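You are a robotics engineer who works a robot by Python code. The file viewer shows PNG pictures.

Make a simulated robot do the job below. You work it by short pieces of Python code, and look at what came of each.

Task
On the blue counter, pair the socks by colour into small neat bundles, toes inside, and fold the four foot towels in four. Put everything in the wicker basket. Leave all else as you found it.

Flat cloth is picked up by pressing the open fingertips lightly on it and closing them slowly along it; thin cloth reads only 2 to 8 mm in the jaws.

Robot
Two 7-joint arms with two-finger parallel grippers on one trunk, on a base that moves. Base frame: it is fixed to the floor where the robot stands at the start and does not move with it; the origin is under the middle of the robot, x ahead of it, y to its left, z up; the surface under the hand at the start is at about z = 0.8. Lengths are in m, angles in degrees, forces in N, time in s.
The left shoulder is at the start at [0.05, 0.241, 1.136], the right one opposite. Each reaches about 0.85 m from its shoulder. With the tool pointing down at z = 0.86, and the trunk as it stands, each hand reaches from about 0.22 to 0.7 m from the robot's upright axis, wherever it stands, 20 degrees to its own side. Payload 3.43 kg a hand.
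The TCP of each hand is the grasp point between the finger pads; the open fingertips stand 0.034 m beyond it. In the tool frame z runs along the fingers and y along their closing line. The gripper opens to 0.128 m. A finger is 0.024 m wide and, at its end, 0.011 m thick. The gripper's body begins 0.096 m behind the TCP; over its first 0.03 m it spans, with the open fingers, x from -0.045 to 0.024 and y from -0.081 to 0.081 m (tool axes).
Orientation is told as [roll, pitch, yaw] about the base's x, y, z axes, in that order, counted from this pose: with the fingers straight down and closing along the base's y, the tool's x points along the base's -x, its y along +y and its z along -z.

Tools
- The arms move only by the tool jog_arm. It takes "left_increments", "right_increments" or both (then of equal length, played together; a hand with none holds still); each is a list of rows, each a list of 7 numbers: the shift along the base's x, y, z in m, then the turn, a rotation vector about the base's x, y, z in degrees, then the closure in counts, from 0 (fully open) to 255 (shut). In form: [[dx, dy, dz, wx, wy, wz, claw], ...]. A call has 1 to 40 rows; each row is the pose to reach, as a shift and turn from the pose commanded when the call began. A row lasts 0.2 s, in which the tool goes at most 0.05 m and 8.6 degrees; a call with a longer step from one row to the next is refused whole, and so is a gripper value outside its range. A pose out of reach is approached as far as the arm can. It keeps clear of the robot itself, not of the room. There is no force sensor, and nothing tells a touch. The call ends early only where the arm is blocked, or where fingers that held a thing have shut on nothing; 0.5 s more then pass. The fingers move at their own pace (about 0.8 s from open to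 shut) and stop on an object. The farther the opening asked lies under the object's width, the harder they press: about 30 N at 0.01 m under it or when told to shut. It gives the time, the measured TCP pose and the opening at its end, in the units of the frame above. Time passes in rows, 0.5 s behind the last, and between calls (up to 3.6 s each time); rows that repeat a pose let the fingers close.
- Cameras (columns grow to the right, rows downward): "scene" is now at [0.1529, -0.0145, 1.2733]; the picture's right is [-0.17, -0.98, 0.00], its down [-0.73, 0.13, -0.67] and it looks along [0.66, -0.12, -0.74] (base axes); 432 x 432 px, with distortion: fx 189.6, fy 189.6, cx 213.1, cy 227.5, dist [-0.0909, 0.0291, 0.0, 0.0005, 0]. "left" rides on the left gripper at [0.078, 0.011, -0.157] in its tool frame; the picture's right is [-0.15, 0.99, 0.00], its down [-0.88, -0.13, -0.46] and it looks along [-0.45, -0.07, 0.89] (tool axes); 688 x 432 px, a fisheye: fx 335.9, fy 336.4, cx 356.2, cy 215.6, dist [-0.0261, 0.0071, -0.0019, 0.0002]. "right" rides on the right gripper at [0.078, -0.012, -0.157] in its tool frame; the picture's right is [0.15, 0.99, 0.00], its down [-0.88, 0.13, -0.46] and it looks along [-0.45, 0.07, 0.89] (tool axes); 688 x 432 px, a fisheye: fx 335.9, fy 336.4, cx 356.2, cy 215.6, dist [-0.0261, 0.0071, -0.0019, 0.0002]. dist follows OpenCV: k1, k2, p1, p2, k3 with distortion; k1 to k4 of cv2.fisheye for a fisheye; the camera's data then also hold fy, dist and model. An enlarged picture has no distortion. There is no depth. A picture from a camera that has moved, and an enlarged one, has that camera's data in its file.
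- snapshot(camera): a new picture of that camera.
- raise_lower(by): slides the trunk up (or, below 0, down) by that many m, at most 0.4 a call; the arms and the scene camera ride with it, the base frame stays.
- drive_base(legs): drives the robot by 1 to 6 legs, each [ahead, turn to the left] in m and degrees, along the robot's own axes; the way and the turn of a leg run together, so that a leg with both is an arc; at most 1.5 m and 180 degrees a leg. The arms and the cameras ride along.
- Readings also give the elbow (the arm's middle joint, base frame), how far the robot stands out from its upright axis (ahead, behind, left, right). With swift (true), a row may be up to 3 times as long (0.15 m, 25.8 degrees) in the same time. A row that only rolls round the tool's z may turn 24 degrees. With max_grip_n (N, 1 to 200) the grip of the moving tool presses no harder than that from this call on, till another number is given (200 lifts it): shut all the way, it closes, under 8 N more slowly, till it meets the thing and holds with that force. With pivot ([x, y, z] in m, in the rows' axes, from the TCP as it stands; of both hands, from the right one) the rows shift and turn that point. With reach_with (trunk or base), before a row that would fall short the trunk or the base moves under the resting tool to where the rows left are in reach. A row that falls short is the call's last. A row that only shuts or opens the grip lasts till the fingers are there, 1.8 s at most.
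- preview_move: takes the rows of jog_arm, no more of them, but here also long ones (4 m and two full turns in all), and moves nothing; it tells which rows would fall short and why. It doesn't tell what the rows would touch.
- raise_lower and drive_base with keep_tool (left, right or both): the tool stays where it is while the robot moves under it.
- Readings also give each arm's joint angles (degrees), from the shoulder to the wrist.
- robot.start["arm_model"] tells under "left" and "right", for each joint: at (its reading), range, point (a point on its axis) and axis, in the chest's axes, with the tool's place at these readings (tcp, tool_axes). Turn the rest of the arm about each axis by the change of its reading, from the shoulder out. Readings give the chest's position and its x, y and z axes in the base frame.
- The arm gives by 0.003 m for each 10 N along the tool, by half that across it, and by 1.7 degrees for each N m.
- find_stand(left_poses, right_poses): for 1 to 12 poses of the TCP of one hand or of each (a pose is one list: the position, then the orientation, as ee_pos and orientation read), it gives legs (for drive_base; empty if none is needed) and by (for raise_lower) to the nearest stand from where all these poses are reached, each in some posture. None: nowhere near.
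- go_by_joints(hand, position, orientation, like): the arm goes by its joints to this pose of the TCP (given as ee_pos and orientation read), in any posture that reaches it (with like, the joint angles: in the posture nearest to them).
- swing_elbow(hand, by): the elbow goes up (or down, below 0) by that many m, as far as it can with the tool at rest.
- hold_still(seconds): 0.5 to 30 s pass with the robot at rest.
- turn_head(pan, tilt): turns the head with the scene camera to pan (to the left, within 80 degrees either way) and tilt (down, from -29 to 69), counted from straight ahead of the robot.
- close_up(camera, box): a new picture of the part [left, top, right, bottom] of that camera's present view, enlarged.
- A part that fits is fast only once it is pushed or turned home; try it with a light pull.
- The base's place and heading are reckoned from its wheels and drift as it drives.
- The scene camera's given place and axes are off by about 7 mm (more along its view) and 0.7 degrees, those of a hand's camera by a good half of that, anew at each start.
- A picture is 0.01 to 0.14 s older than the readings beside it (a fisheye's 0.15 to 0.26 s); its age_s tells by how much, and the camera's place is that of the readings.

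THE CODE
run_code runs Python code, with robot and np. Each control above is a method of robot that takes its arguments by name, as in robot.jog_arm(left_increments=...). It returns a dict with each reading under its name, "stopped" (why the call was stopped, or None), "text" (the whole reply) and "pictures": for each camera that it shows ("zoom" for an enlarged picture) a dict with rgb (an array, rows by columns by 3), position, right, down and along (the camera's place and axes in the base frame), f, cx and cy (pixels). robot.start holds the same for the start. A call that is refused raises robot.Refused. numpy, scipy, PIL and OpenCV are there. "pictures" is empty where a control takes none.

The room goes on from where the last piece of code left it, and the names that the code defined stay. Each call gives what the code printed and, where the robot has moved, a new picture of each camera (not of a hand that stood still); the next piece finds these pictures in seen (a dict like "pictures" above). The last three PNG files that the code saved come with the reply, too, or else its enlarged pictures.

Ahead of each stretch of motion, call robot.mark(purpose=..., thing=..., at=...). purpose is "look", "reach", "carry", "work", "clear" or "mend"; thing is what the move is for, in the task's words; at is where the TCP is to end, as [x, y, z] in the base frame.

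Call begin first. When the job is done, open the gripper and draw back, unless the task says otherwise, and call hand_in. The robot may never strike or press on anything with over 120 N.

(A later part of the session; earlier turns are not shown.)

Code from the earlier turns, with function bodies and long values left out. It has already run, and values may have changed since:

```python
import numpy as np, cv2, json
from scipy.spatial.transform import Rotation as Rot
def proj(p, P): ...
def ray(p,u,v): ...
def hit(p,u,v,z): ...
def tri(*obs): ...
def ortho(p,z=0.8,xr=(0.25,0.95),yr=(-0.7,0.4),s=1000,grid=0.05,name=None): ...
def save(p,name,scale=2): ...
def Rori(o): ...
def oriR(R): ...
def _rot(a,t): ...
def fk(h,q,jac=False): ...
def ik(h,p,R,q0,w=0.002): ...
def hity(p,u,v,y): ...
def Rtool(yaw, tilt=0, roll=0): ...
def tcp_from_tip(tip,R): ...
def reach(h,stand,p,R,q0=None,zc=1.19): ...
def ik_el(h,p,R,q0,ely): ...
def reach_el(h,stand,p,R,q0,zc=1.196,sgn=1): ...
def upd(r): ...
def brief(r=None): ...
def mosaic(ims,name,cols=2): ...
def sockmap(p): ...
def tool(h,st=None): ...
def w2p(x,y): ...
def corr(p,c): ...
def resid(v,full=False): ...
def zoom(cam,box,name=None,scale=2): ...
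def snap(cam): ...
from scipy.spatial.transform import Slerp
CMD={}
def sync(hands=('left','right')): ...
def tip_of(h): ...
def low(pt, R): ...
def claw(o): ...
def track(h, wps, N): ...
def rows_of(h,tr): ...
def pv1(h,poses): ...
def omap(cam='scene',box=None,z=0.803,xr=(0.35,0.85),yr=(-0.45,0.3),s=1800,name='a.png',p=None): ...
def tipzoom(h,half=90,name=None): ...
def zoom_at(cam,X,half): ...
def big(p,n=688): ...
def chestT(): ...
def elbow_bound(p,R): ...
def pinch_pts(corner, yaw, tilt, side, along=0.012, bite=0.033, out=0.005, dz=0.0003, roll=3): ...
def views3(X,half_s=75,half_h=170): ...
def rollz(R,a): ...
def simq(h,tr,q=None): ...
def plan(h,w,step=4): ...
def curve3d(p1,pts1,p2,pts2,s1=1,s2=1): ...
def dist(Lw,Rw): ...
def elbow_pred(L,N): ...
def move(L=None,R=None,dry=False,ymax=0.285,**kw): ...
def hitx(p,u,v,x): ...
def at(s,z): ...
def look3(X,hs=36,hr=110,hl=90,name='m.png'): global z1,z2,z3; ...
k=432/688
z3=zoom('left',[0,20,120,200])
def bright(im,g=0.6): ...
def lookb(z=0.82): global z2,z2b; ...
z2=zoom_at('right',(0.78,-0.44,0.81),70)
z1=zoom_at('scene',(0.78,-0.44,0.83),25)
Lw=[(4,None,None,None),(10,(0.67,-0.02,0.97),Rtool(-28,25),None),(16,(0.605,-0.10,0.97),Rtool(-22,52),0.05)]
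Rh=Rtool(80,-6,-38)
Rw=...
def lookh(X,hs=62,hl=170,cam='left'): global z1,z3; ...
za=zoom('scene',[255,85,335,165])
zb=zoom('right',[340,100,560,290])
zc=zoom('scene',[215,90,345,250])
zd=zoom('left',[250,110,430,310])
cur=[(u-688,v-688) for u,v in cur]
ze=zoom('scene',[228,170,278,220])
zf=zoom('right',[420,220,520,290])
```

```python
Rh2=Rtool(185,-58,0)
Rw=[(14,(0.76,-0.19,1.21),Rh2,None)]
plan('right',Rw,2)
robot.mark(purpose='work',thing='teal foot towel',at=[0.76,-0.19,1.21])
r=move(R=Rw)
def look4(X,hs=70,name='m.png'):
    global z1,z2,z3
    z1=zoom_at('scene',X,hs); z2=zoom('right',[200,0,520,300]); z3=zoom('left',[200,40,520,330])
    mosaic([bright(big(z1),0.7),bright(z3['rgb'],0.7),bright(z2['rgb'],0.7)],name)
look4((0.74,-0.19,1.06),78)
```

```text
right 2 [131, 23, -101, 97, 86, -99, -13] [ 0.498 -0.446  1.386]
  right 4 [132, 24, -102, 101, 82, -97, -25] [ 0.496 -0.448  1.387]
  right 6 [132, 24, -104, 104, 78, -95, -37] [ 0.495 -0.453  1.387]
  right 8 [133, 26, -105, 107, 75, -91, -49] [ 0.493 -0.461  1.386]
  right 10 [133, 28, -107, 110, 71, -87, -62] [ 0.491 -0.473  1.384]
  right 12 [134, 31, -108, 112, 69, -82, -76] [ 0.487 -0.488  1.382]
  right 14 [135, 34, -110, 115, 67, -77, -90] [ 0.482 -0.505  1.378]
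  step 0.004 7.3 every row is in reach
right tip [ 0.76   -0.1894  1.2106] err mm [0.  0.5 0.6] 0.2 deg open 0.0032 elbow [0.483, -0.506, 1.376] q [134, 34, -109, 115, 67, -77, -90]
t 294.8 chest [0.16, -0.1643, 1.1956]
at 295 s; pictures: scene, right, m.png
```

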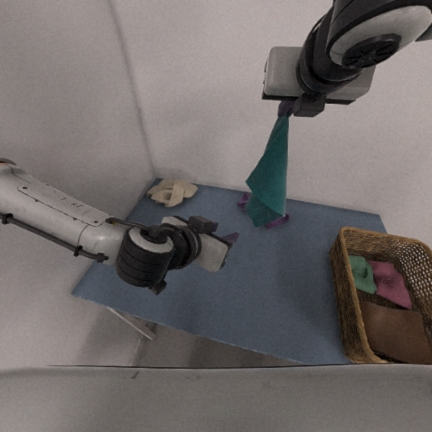

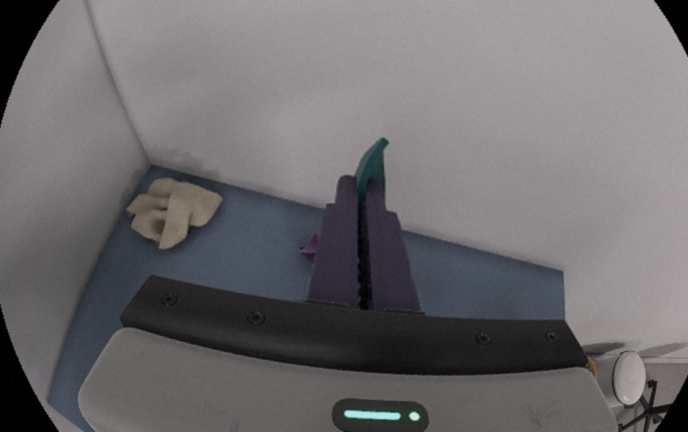

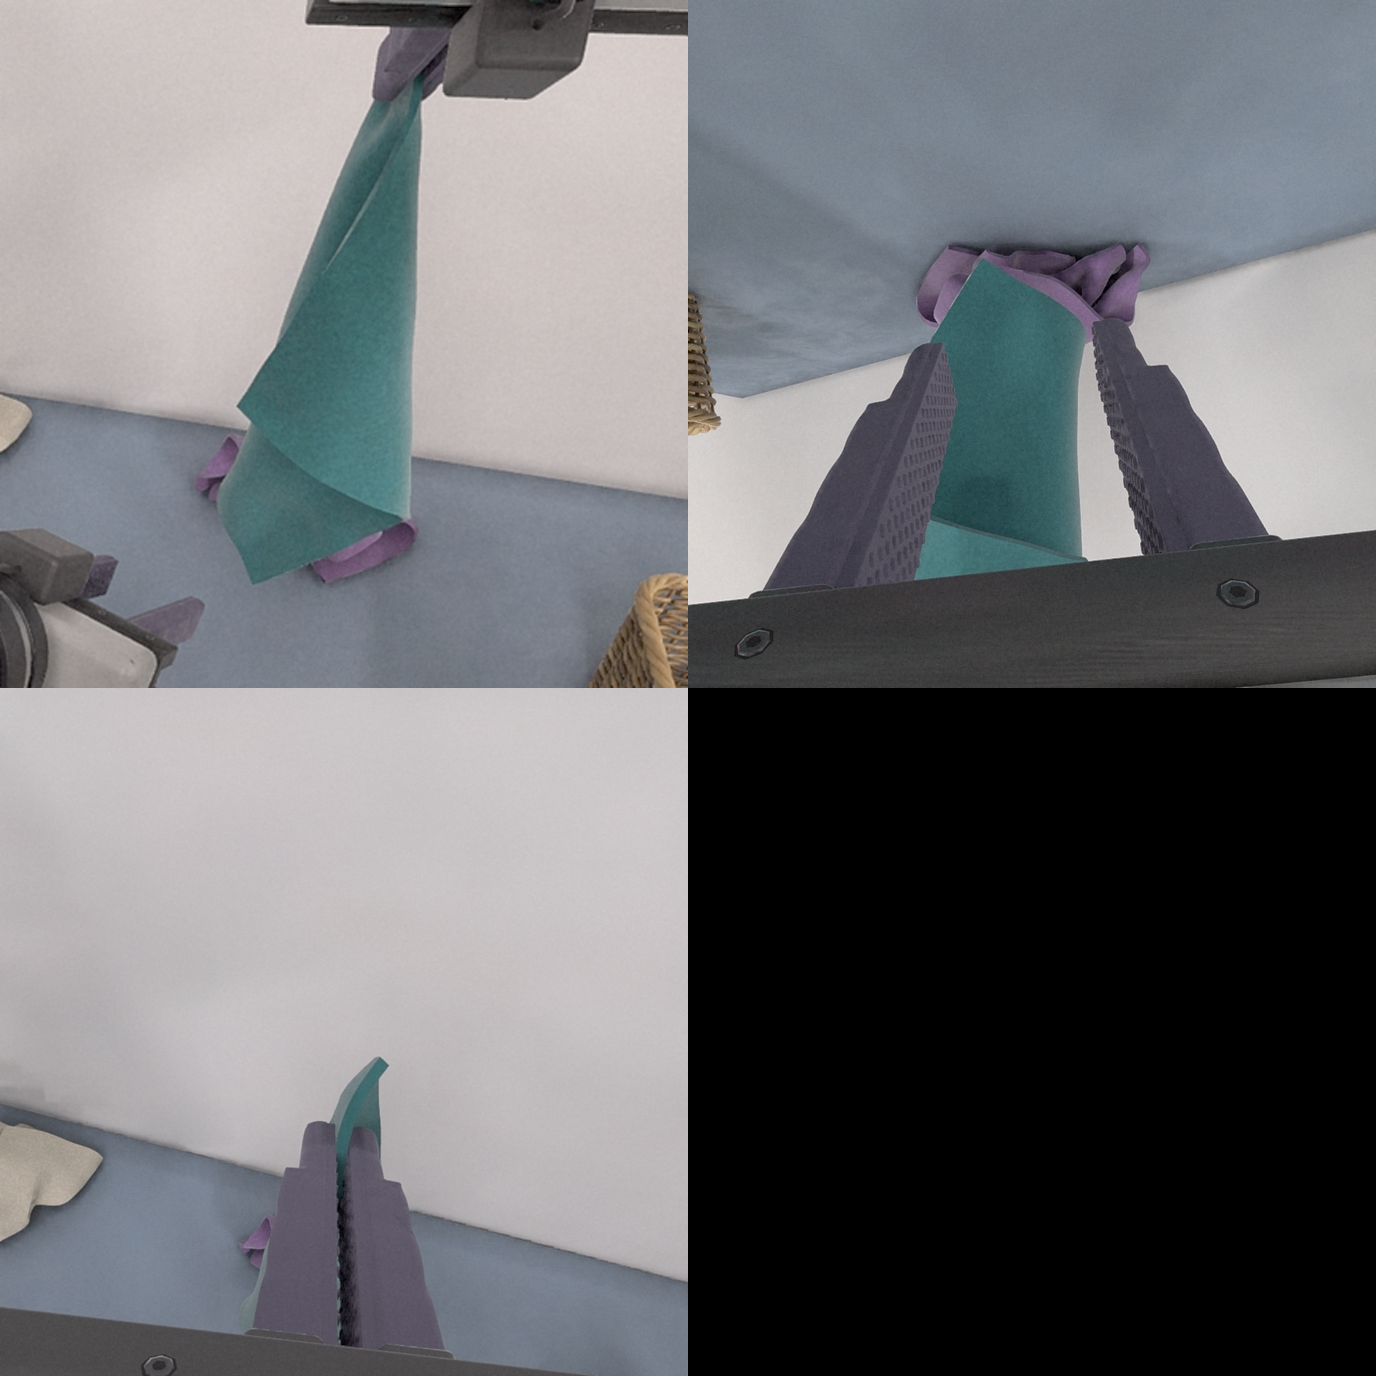

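```python
sc=[(237,406),(255,428),(280,452),(305,471),(330,487),(370,505),(405,516)]
curve3d(z3,[(935-688,520),(980-688,531),(1030-688,545),(1080-688,559)],z1,sc,1,k)
print('bottom',tri((z1,252*k,583*k),(z3,986-688,261)))
for x in(0.70,0.72,0.74): print(x,hitx(z1,237*k,406*k,x).round(3),hitx(z1,278*k,345*k,x).round(3))
zd=zoom('left',[330,240,430,320]); save(zd,'l.png',1)
```

```text
(247, 520) [ 0.677 -0.193  1.017] 0.0001
   (292, 531) [ 0.684 -0.172  1.025] 0.0001
   (342, 545) [ 0.696 -0.15   1.035] 0.0001
   (392, 559) [ 0.709 -0.133  1.043] 0.0036
bottom (array([ 0.72120771, -0.17143431,  0.86389167]), [0.0003665454551541672, 0.00036654545515401297])
0.7 [ 0.7   -0.136  1.047] [ 0.7   -0.153  1.091]
0.72 [ 0.72  -0.137  1.032] [ 0.72  -0.154  1.079]
0.74 [ 0.74  -0.137  1.017] [ 0.74  -0.156  1.066]
at 299 s; pictures: l.png
```

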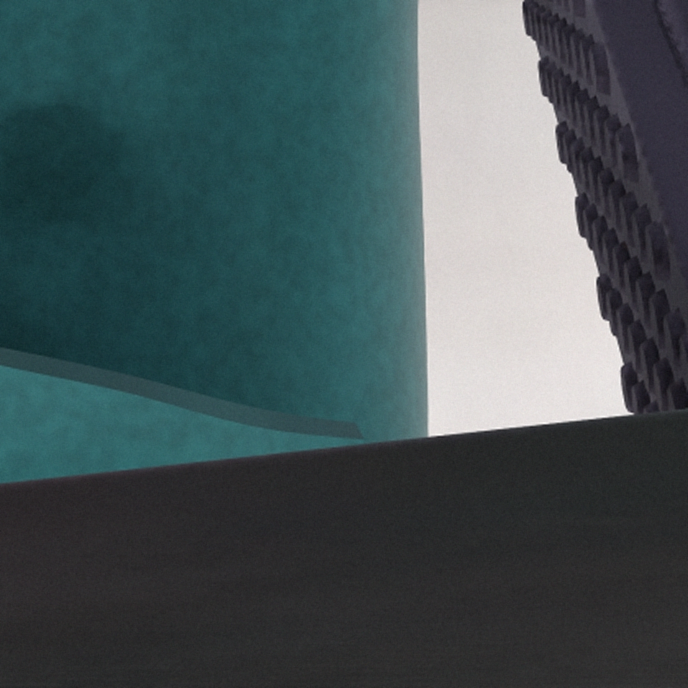

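```python
ze=zoom('scene',[232,135,292,205]); zd=zoom('left',[330,240,430,320])
mosaic([bright(big(ze),0.6),bright(zd['rgb'],0.6)],'m.png')
```

```text
at 300 s; pictures: m.png
```

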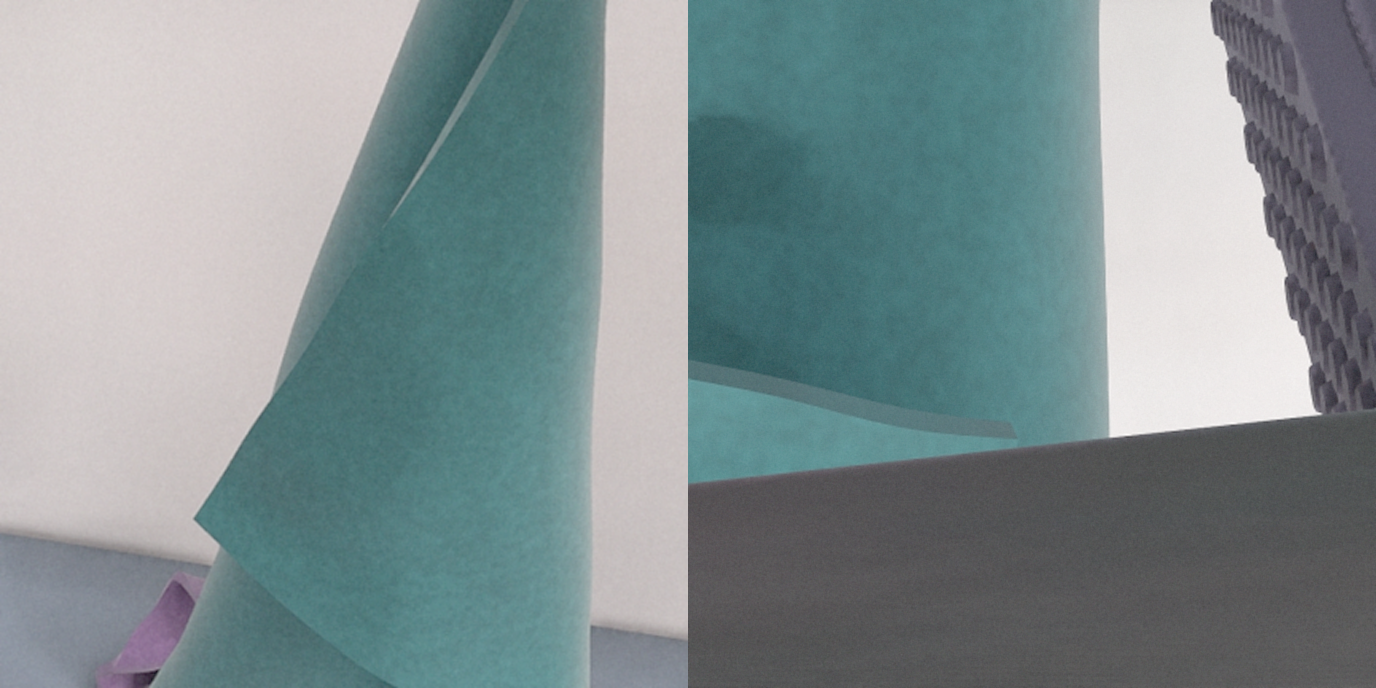

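```python
C,e=tri((ze,195*k,518*k),(zd,1017-688,437)); print(C,e)
curve3d(zd,[(950-688,434),(860-688,417),(780-688,396),(695-688,378)],ze,[(195,518),(230,557),(280,603),(330,642),(400,686)],1,k)
for x in(0.74,0.76,0.78): print('left-cam contour',hitx(zd,1108-688,400,x).round(3),'scene contour',hitx(ze,218*k,552*k,x).round(3),hitx(ze,275*k,390*k,x).round(3),hitx(ze,330*k,240*k,x).round(3))
for x,uv in((0.71,(275,390)),(0.72,(330,305)),(0.73,(390,220))): print('edge A',hitx(ze,uv[0]*k,uv[1]*k,x).round(3))
print(zd['position'])
```

```text
[ 0.70135624 -0.13698113  1.04386975] [0.00047208101855645516, 0.0004720810185563651]
   (262, 434) [ 0.695 -0.143  1.042] 0.0001
   (172, 417) [ 0.688 -0.152  1.039] 0.0001
   (92, 396) [ 0.683 -0.161  1.035] 0.0
   (7, 378) [ 0.678 -0.171  1.032] 0.0001
left-cam contour [ 0.74  -0.138  1.042] scene contour [ 0.74  -0.147  1.003] [ 0.74  -0.154  1.06 ] [ 0.74  -0.16   1.105]
left-cam contour [ 0.76  -0.146  1.043] scene contour [ 0.76  -0.147  0.988] [ 0.76  -0.155  1.048] [ 0.76  -0.161  1.095]
left-cam contour [ 0.78  -0.154  1.044] scene contour [ 0.78  -0.148  0.972] [ 0.78  -0.156  1.035] [ 0.78  -0.163  1.084]
edge A [ 0.71  -0.152  1.08 ]
edge A [ 0.72  -0.162  1.099]
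edge A [ 0.73  -0.173  1.118]
[ 0.42711884 -0.01425071  1.02796728]
at 300 s; pictures: none, as the robot has not moved
```

```python
Rz=lambda a: Rot.from_euler('z',a,degrees=True).as_matrix()
g0=tip_of('right'); g1=np.array([0.765,-0.225,1.21]); a=42
C1=g1+Rz(a)@(C-g0); print(C1)
Rl=Rtool(-64,70,-18)
pre=C1+np.array([0,0,0.014])-0.055*Rl[:,2]; print(pre)
Rw=[(8,g1,Rz(a)@Rh2,None)]
Lw=[(4,(0.615,-0.115,1.03),Rtool(-42,60,-8),None),(9,pre,Rl,0.04)]
plan('right',Rw,4); plan('left',Lw,2)
move(L=Lw,R=Rw,dry=True)
```

```text
[ 0.68594264 -0.22483964  1.04386975]
[ 0.66851091 -0.17583895  1.07576017]
  right 4 [133, 53, -109, 118, 71, -57, -118] [ 0.456 -0.59   1.328]
  right 8 [128, 64, -106, 110, 99, -45, -165] [ 0.436 -0.629  1.285]
  step 0.009 5.3 every row is in reach
  left 2 [105, 36, -116, 134, 25, -45, 91] [0.374 0.299 1.254]
  left 4 [110, 41, -118, 129, 29, -25, 84] [0.349 0.317 1.269]
  left 6 [113, 37, -121, 119, 34, -6, 82] [0.36  0.3   1.288]
  left 8 [114, 29, -124, 105, 35, 12, 83] [0.386 0.269 1.297]
  left 9 [112, 27, -125, 99, 34, 20, 84] [0.395 0.261 1.291]
  step 0.024 5.6 every row is in reach
left elbow y bound 0.334, predicted+margin 0.332 at row 4, hand ext 0.104
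left rows 9 max step 0.024 m 5.6 deg
right rows 9 max step 0.009 m 5.3 deg
preview: every row is in reach
at 300 s; pictures: scene
```

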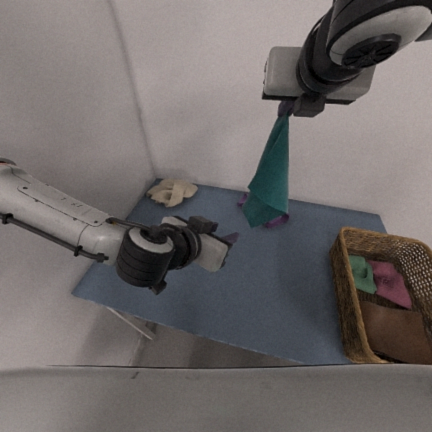

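```python
g1=np.array([0.775,-0.245,1.21]); a=35
C1=g1+Rz(a)@(C-g0); print(C1)
Rl=Rtool(-62,68,-18)
pre=C1+np.array([0,0,0.014])-0.055*Rl[:,2]; print(pre)
Rw=[(7,g1,Rz(a)@Rh2,None)]
Lw=[(4,(0.628,-0.165,1.02),Rtool(-34,57,-6),None),(10,pre,Rl,0.04)]
plan('right',Rw,4); plan('left',Lw,2)
move(L=Lw,R=Rw,dry=True)
```

```text
[ 0.69655147 -0.23520616  1.04386975]
[ 0.67823225 -0.18719112  1.07746471]
  right 4 [133, 55, -109, 118, 71, -57, -120] [ 0.451 -0.598  1.323]
  right 7 [130, 65, -108, 112, 91, -47, -155] [ 0.43  -0.632  1.288]
  step 0.015 5.0 every row is in reach
  left 2 [103, 27, -113, 132, 27, -54, 95] [0.406 0.261 1.254]
  left 4 [105, 26, -111, 127, 31, -45, 92] [0.408 0.255 1.265]
  left 6 [108, 29, -113, 119, 36, -25, 84] [0.395 0.268 1.276]
  left 8 [115, 26, -122, 108, 43, -1, 80] [0.393 0.255 1.305]
  left 10 [116, 23, -128, 98, 42, 19, 82] [0.401 0.24  1.311]
  step 0.027 5.0 every row is in reach
left elbow y bound 0.287, predicted+margin 0.283 at row 6, hand ext 0.087
left rows 10 max step 0.027 m 5.0 deg
right rows 10 max step 0.015 m 5.0 deg
preview: every row is in reach
at 300 s; pictures: scene
```

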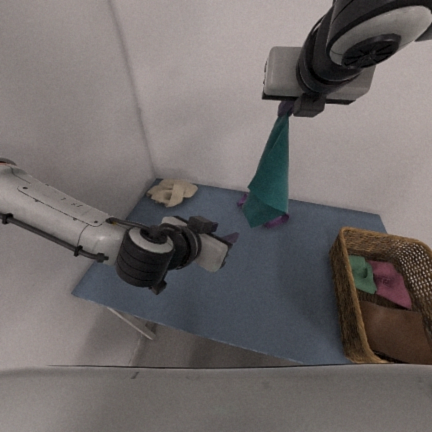

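```python
robot.mark(purpose='reach',thing='second corner of the teal foot towel',at=list(map(float,pre)))
r=move(L=Lw,R=Rw)
ze=zoom_at('scene',C1,32); zd=zoom('left',[260,120,460,320])
mosaic([bright(big(ze),0.6),bright(zd['rgb'],0.6)],'m.png')
```

```text
left tip [ 0.6784 -0.1864  1.0774] err mm [ 0.2  0.8 -0.1] 0.2 deg open 0.0407 elbow [0.401, 0.239, 1.312] q [116, 22, -129, 98, 43, 20, 81]
right tip [ 0.7755 -0.2442  1.2107] err mm [0.5 0.8 0.8] 0.1 deg open 0.0032 elbow [0.431, -0.631, 1.289] q [130, 64, -108, 112, 91, -46, -155]
t 302.6 chest [0.1599, -0.1642, 1.1958]
at 303 s; pictures: scene, right, left, m.png
```

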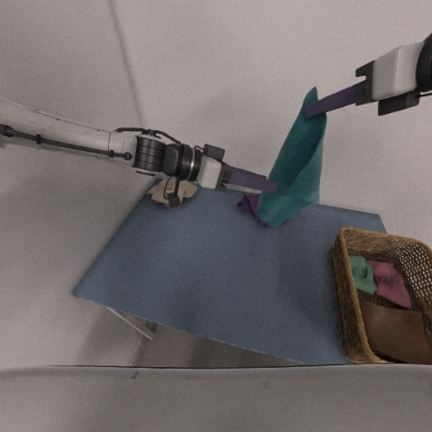

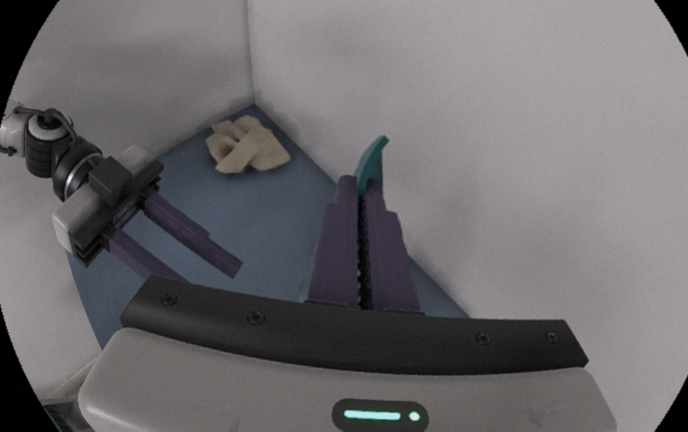

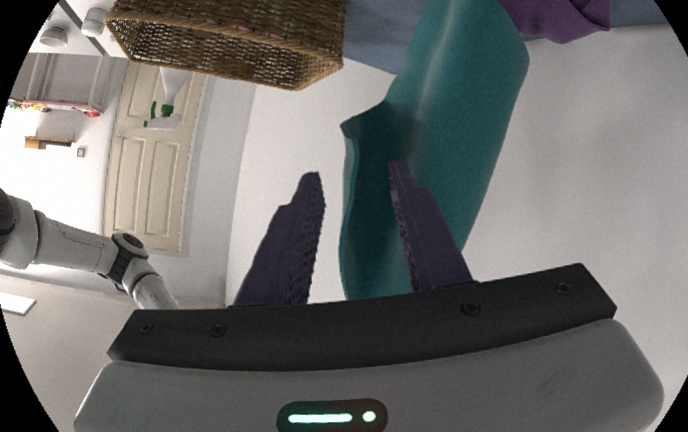

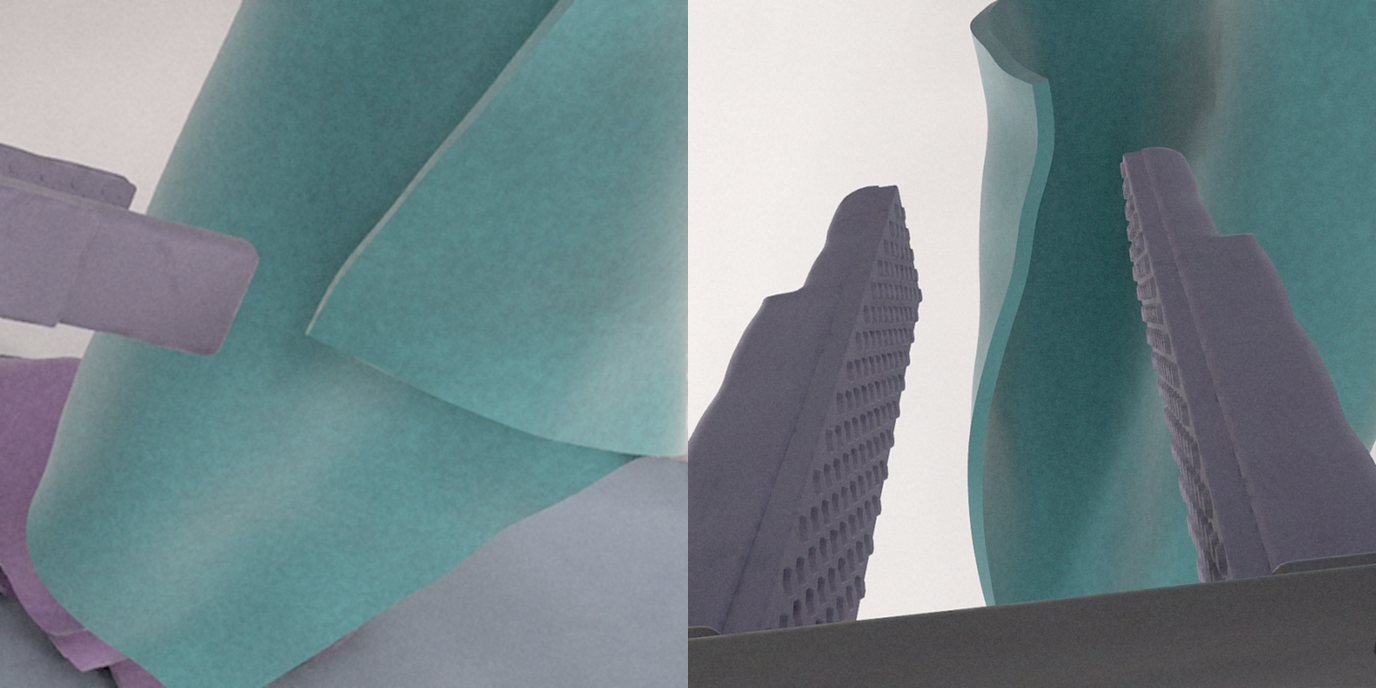

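```python
ze=zoom_at('scene',C1,32); zd=zoom('left',[260,120,460,320])
mosaic([bright(big(ze),0.6),bright(zd['rgb'],0.6)],'m.png')
```

```text
at 307 s; pictures: m.png
```

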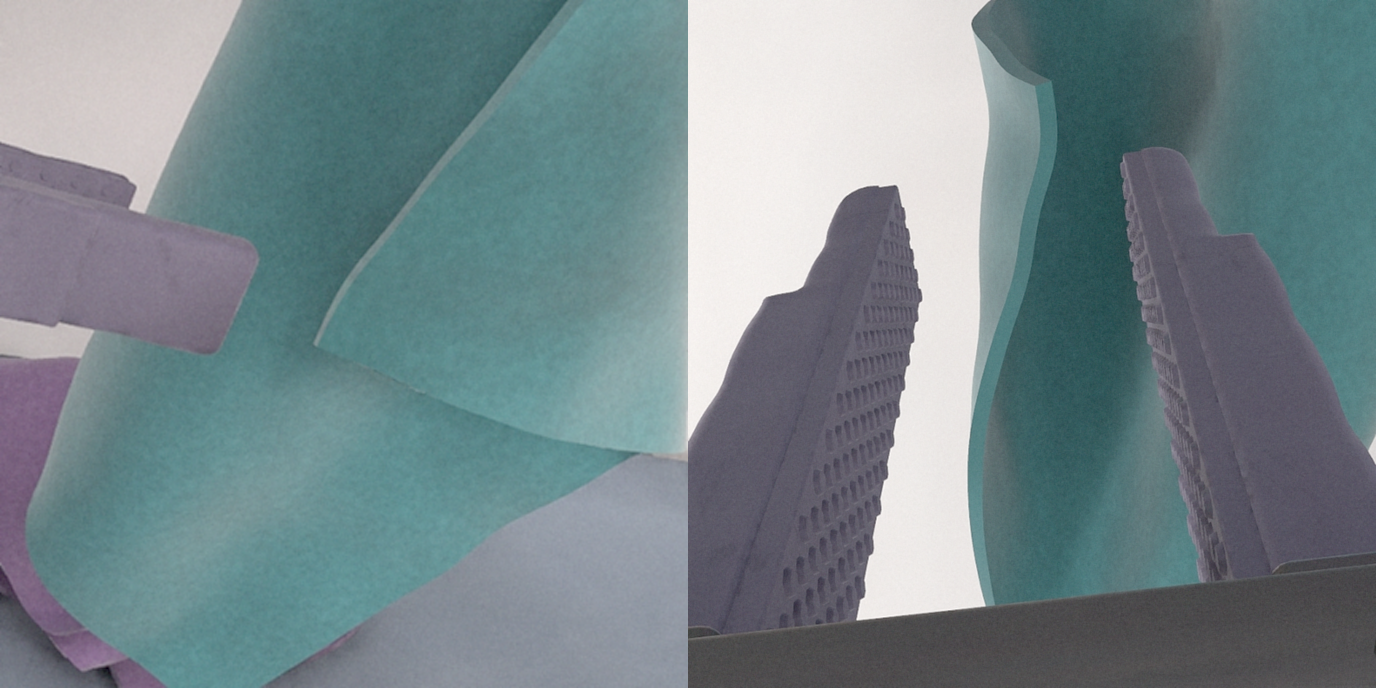

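```python
C2,e=tri((ze,316*k,346*k),(zd,1044-688,83)); print(C2,e)
Eb=curve3d(ze,[(380,378),(440,402)],zd,[(1044-688,83),(1015-688,70),(995-688,48),(975-688,22)],k,1)
Ea=curve3d(ze,[(352,272),(420,180),(490,95)],zd,[(1044-688,83),(1048-688,140),(1030-688,220),(1012-688,300),(985-688,390),(975-688,480)],k,1)
tl=tip_of('left')
for X in [C2]+Eb+Ea: print((Rl.T@(X-tl)).round(4))
```

```text
[ 0.69816696 -0.22978651  1.04515983] [0.00022538635122716096, 0.00022538635122747595]
   (380, 378) [ 0.695 -0.246  1.04 ] 0.0
   (440, 402) [ 0.696 -0.262  1.034] 0.0
   (352, 272) [ 0.703 -0.233  1.063] 0.0
   (420, 180) [ 0.706 -0.241  1.088] 0.0
   (490, 95) [ 0.708 -0.249  1.11 ] 0.0
[0.0116 0.0077 0.0553]
[ 0.0141 -0.0006  0.0703]
[ 0.0156 -0.0049  0.0868]
[-0.0073  0.0048  0.0534]
[-0.0317 -0.0043  0.0521]
[-0.053  -0.0129  0.0522]
at 307 s; pictures: none, as the robot has not moved
```

```python
tg=tl+Rl@np.array([-0.002,0.001,0.085])
robot.mark(purpose='reach',thing='second corner of the teal foot towel',at=list(map(float,tg)))
r=move(L=[(4,tg,None,0.036),(7,None,None,0.0),(9,None,None,None)])
ze=zoom_at('scene',C1,32); zd=zoom('left',[260,120,460,320])
mosaic([bright(big(ze),0.6),bright(zd['rgb'],0.6)],'m.png')
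```

```text
left tip [ 0.708  -0.2606  1.0485] err mm [-0.1  0.8 -0.1] 0.2 deg open 0.0036 elbow [0.443, 0.179, 1.278] q [108, 10, -124, 86, 44, 16, 80]
t 314.3 chest [0.16, -0.1642, 1.1958]
at 314 s; pictures: scene, left, m.png
```

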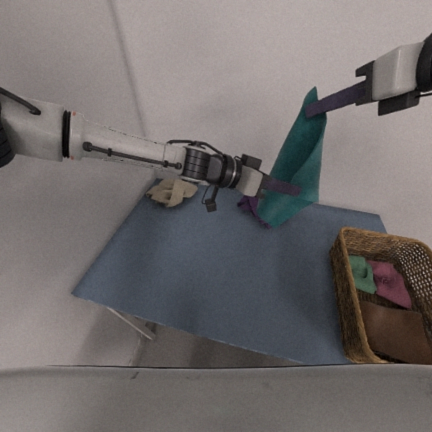

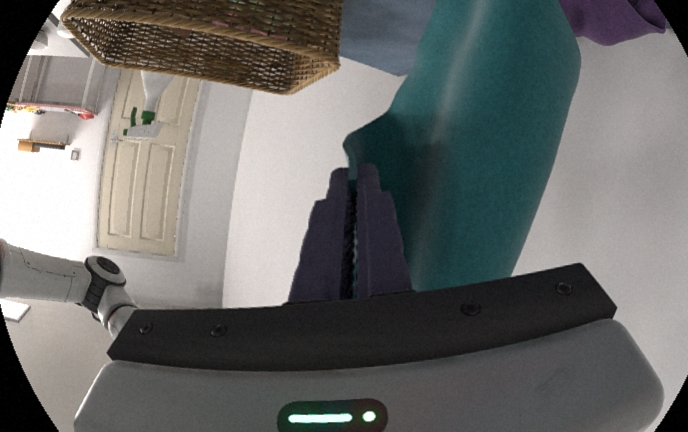

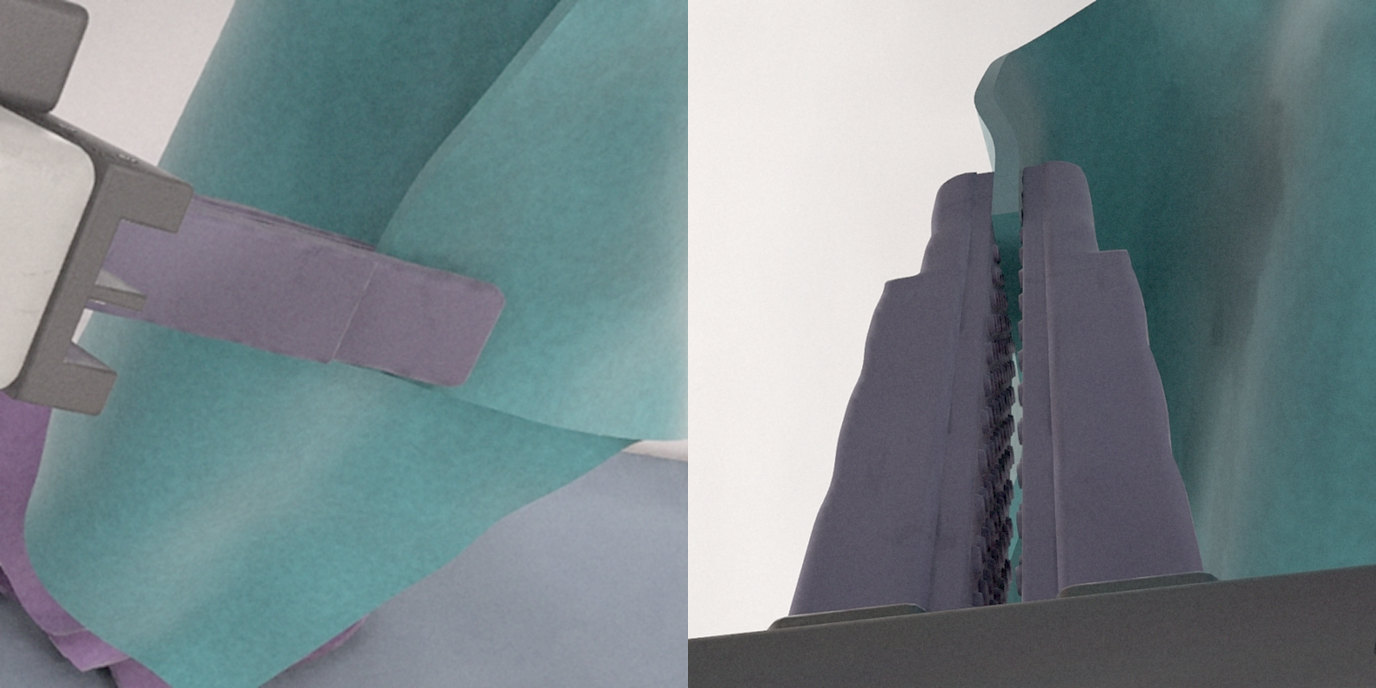

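```python
def dist2(Lw,Rw,d=0.028):
    N=max(Lw[-1][0],Rw[-1][0]); a=track('left',Lw,N); b=track('right',Rw,N)
    f=lambda s: np.array([np.linalg.norm((x[0]+s*x[1][:,2])-(y[0]+s*y[1][:,2])) for x,y in zip(a,b)]).round(3)
    print('tips',f(0.034)); print('edge',f(0.034-d))
Ls=Rtool(-88,3,28); Rs=Rtool(88,3,-28)
Rmid=Slerp([0,1],Rot.from_matrix([CMD['right']['R'],Rs]))([0.5]).as_matrix()[0]
Rw=[(9,(0.70,-0.262,1.19),Rmid,None),(19,(0.605,-0.25,1.13),Rs,None)]
Lmid=Slerp([0,1],Rot.from_matrix([CMD['left']['R'],Ls]))([0.45]).as_matrix()[0]
Lw=[(9,(0.668,-0.165,1.085),Lmid,None),(19,(0.605,-0.076,1.13),Ls,None)]
dist2(Lw,Rw); plan('right',Rw,3); plan('left',Lw,3); move(L=Lw,R=Rw,dry=True)
```

```text
tips [0.174 0.169 0.163 0.157 0.152 0.148 0.146 0.146 0.146 0.147 0.147 0.148
 0.15  0.154 0.159 0.165 0.169 0.173 0.174]
edge [0.175 0.171 0.166 0.161 0.158 0.157 0.157 0.158 0.159 0.158 0.158 0.159
 0.161 0.164 0.168 0.171 0.175 0.176 0.176]
  right 3 [134, 63, -109, 118, 80, -53, -121] [ 0.43  -0.627  1.3  ]
  right 6 [137, 61, -108, 124, 77, -64, -92] [ 0.429 -0.621  1.313]
  right 9 [139, 56, -107, 127, 80, -74, -66] [ 0.434 -0.606  1.333]
  right 12 [140, 52, -106, 129, 86, -81, -43] [ 0.441 -0.587  1.352]
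  right 15 [140, 47, -105, 130, 93, -84, -20] [ 0.447 -0.57   1.365]
  right 18 [140, 45, -105, 129, 99, -85, -3] [ 0.452 -0.56   1.369]
  right 19 [139, 45, -105, 127, 102, -85, 1] [ 0.453 -0.559  1.369]
  step 0.014 7.0 every row is in reach
  left 3 [121, 5, -134, 88, 42, 19, 87] [0.424 0.151 1.343]
  left 6 [134, 2, -142, 92, 38, 23, 92] [0.388 0.13  1.401]
  left 9 [146, -1, -149, 96, 34, 27, 96] [0.347 0.103 1.443]
  left 12 [157, -6, -153, 100, 29, 31, 98] [0.3   0.067 1.472]
  left 15 [168, -11, -155, 105, 24, 34, 98] [0.25  0.032 1.488]
  left 18 [177, -17, -155, 108, 19, 36, 99] [ 0.211 -0.01   1.488]
  left 19 [180, -20, -154, 108, 18, 36, 99] [ 0.203 -0.027  1.483]
  step 0.016 4.4 every row is in reach
left elbow y bound 0.248, predicted+margin 0.183 at row 1, hand ext 0.047
left rows 19 max step 0.016 m 4.4 deg
right rows 19 max step 0.014 m 7.0 deg
preview: every row is in reach
at 314 s; pictures: scene
```

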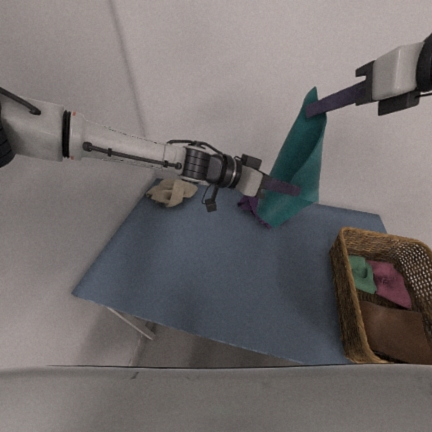

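```python
Rw=[(9,(0.70,-0.275,1.18),Rmid,None),(19,(0.615,-0.25,1.13),Rs,None)]
Lw=[(5,(0.70,-0.235,1.04),Rtool(-32,58,-8),None),(11,(0.665,-0.165,1.07),rollz(Rtool(-22,40),28),None),(19,(0.615,-0.076,1.13),Ls,None)]
print((Lw[1][2][:,0]).round(2),Ls[:,0].round(2),Lw[0][2][:,0].round(2))
dist2(Lw,Rw); plan('left',Lw,2); move(L=Lw,R=Rw,dry=True)
```

```text
[-0.45  0.69 -0.57] [-0.01  1.   -0.05] [-0.51  0.18 -0.84]
tips [0.175 0.174 0.171 0.169 0.165 0.161 0.156 0.153 0.151 0.149 0.147 0.146
 0.146 0.149 0.154 0.161 0.167 0.172 0.174]
edge [0.177 0.176 0.176 0.174 0.172 0.168 0.164 0.161 0.159 0.157 0.154 0.152
 0.153 0.155 0.16  0.166 0.171 0.175 0.176]
  left 2 [105, 13, -114, 96, 45, -9, 78] [0.44  0.196 1.267]
  left 4 [103, 13, -107, 104, 40, -32, 84] [0.443 0.194 1.257]
  left 6 [109, 10, -109, 106, 47, -41, 82] [0.44  0.178 1.289]
  left 8 [118, 9, -112, 106, 63, -41, 68] [0.422 0.17  1.336]
  left 10 [125, 9, -113, 106, 77, -44, 52] [0.404 0.164 1.369]
  left 12 [129, 11, -112, 107, 87, -49, 35] [0.39  0.17  1.385]
  left 14 [132, 15, -110, 108, 95, -54, 18] [0.374 0.189 1.394]
  left 16 [134, 18, -108, 108, 101, -60, 3] [0.359 0.203 1.4  ]
  left 18 [135, 19, -107, 107, 105, -66, -10] [0.353 0.206 1.406]
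  left 19 [136, 18, -106, 106, 105, -68, -15] [0.354 0.2   1.407]
  step 0.019 6.2 every row is in reach
left elbow y bound 0.227, predicted+margin 0.221 at row 17, hand ext 0.034
left rows 19 max step 0.019 m 6.2 deg
right rows 19 max step 0.013 m 7.0 deg
preview: every row is in reach
at 314 s; pictures: scene
```

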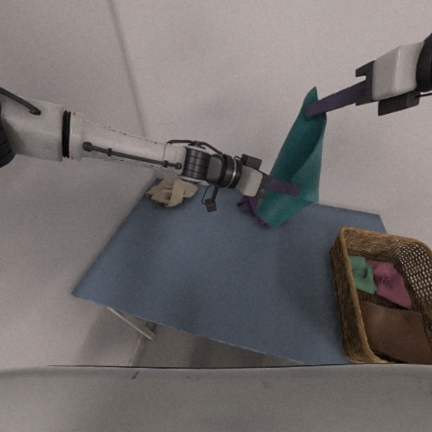

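```python
robot.mark(purpose='work',thing='teal foot towel',at=[0.615,-0.25,1.13])
r=move(L=Lw,R=Rw)
def lookS(X,hs=75):
    global z1,z2,z3
    z1=zoom_at('scene',X,hs); z2=zoom('right',[0,0,688,30]); z3=zoom('left',[0,0,688,30]); z4=zoom('right',[200,60,520,330]);z5=zoom('left',[200,60,520,330])
    mosaic([bright(big(z1),0.7),bright(z4['rgb'],0.7),bright(z5['rgb'],0.7)],'m.png')
lookS((0.62,-0.16,1.0),85)
```

```text
left tip [ 0.6149 -0.0754  1.1304] err mm [-0.1  0.5  0.4] 0.2 deg open 0.0036 elbow [0.355, 0.2, 1.406] q [135, 18, -106, 106, 105, -69, -15]
right tip [ 0.6152 -0.2492  1.1308] err mm [0.2 0.8 0.8] 0.1 deg open 0.0032 elbow [0.456, -0.558, 1.366] q [138, 45, -105, 125, 101, -85, 0]
t 318.6 chest [0.1599, -0.1642, 1.1956]
at 319 s; pictures: scene, right, left, m.png
```

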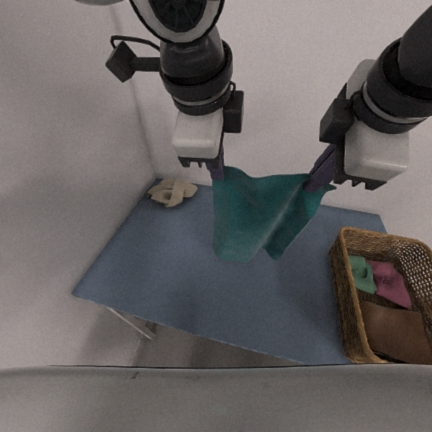

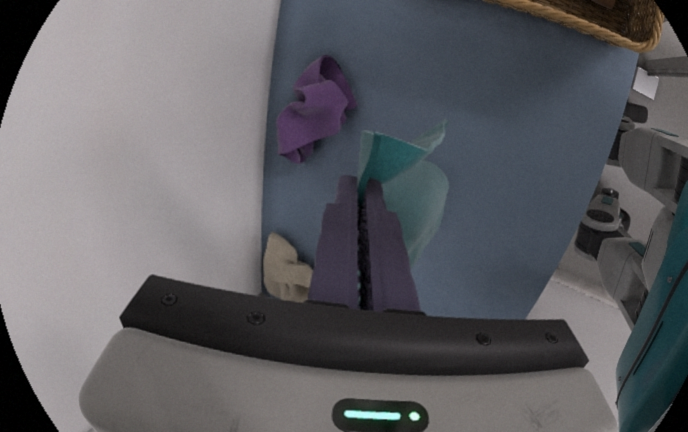

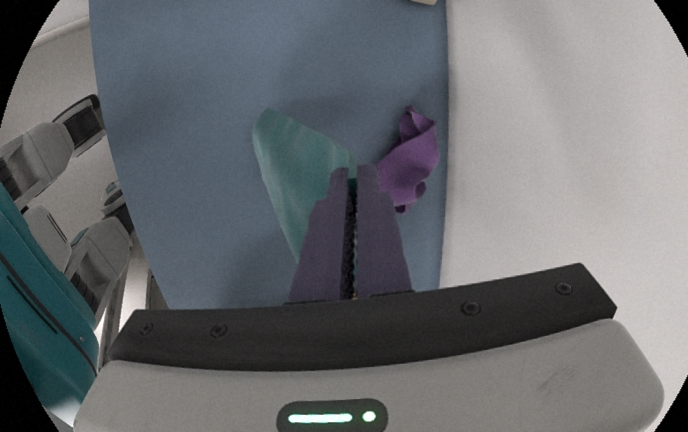

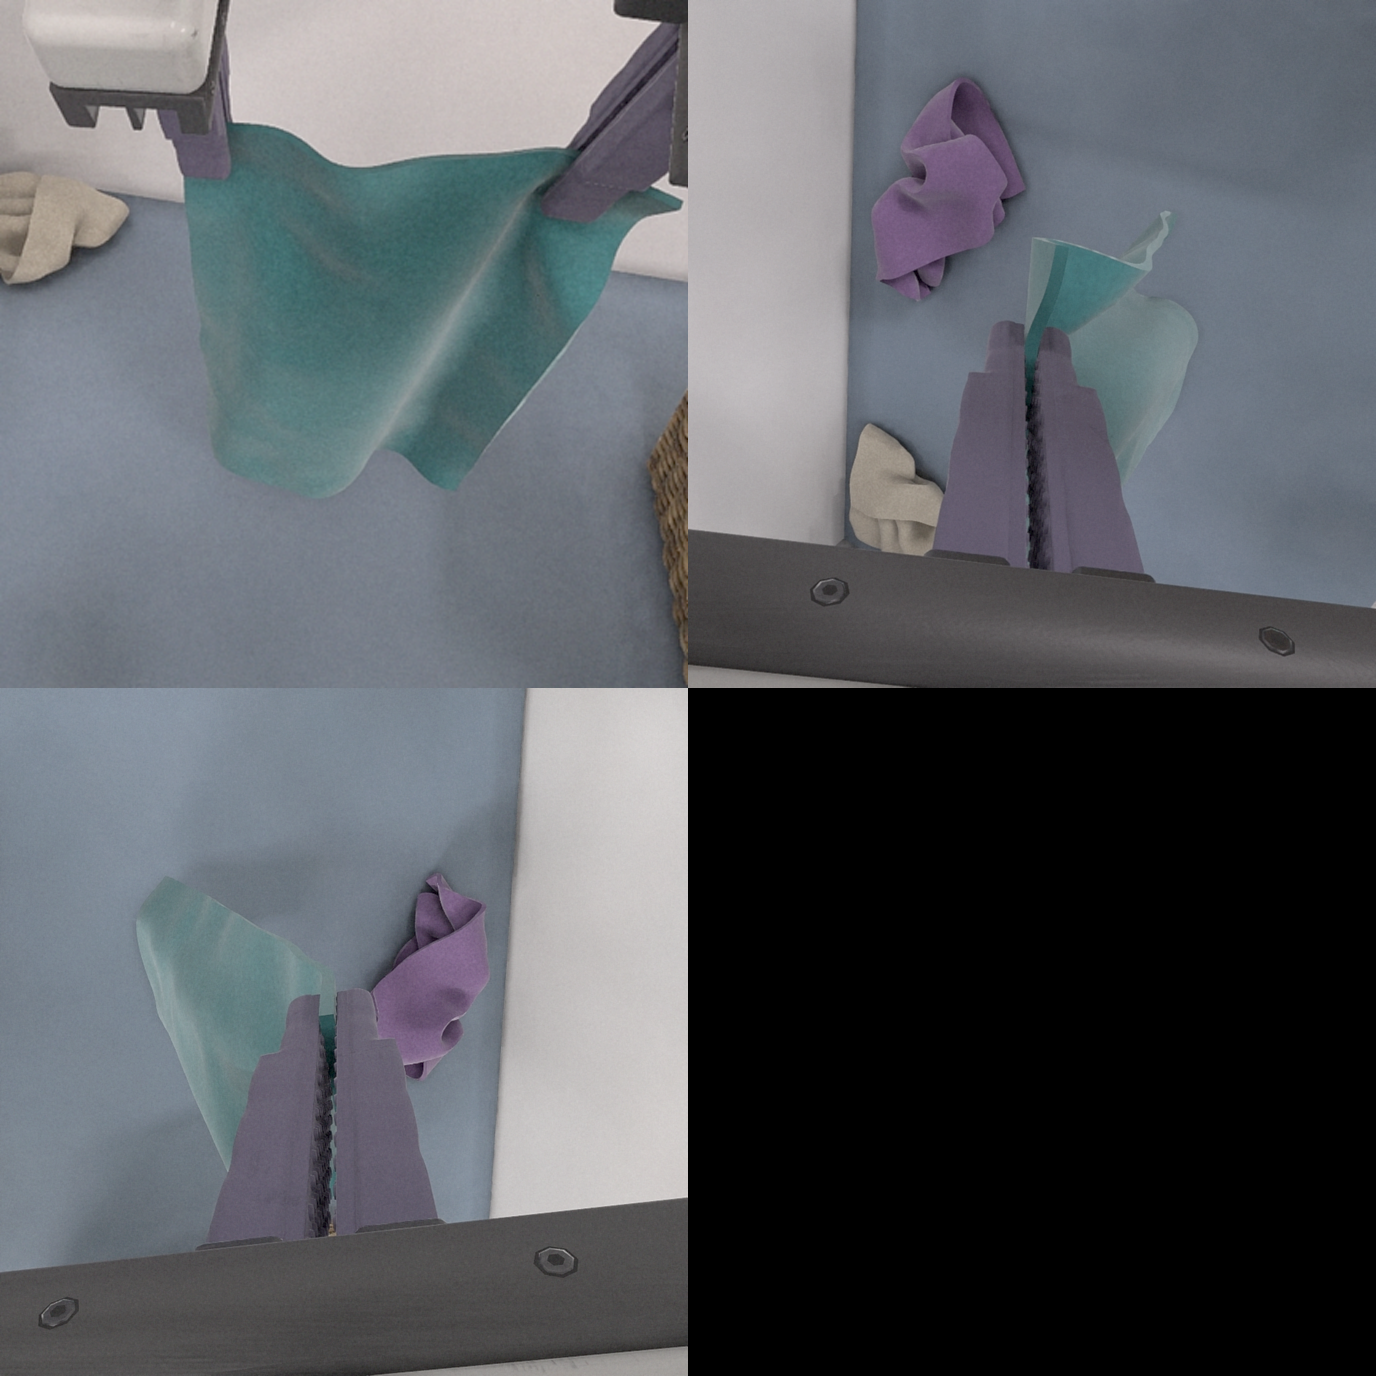

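```python
Rs2=Rtool(88,-9,-24); Ls2=Rtool(-90,3,24)
def both(pts,yl,yr,RL,RR):
    return [(n,(x,yl,z),RL if i==0 else None,None) for i,(n,x,z) in enumerate(pts)],[(n,(x-0.004,yr,z),RR if i==0 else None,None) for i,(n,x,z) in enumerate(pts)]
Lw,Rw=both([(3,0.588,1.112),(6,0.62,1.062),(9,0.69,1.0),(12,0.745,0.95)],-0.064,-0.253,Ls2,Rs2)
dist2(Lw,Rw); plan('left',Lw,4); plan('right',Rw,4)
robot.mark(purpose='work',thing='teal foot towel',at=[0.741,-0.253,0.95])
r=move(L=Lw,R=Rw)
z1=zoom_at('scene',(0.68,-0.17,0.86),55); z2=zoom('right',[250,30,600,330]); z3=zoom('left',[130,30,480,330])
mosaic([bright(big(z1),0.7),bright(z2['rgb'],0.7),bright(z3['rgb'],0.7)],'m.png')
```

```text
tips [0.178 0.185 0.189 0.189 0.189 0.189 0.189 0.189 0.189 0.189 0.189 0.189]
edge [0.178 0.184 0.186 0.186 0.186 0.186 0.186 0.186 0.186 0.186 0.186 0.186]
  left 4 [133, 21, -107, 111, 106, -67, -16] [0.356 0.218 1.394]
  left 8 [122, 15, -114, 100, 97, -60, -19] [0.404 0.196 1.349]
  left 12 [109, 7, -118, 80, 94, -54, -29] [0.444 0.163 1.289]
  step 0.034 1.5 every row is in reach
  right 4 [137, 34, -108, 123, 105, -90, 8] [ 0.474 -0.504  1.388]
  right 8 [126, 33, -117, 117, 90, -82, 4] [ 0.51  -0.493  1.346]
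  right 12 [115, 29, -122, 101, 82, -73, -3] [ 0.539 -0.471  1.302]
  step 0.034 4.2 every row is in reach
left tip [ 0.7454 -0.0632  0.9496] err mm [ 0.4  0.7 -0.4] 0.1 deg open 0.0036 elbow [0.444, 0.162, 1.29] q [110, 7, -118, 80, 95, -54, -29]
right tip [ 0.7415 -0.2523  0.95  ] err mm [0.6 0.7 0. ] 0.2 deg open 0.0032 elbow [0.539, -0.47, 1.301] q [114, 29, -122, 101, 82, -73, -3]
t 326.0 chest [0.1599, -0.1642, 1.1952]
at 326 s; pictures: scene, right, left, m.png
```

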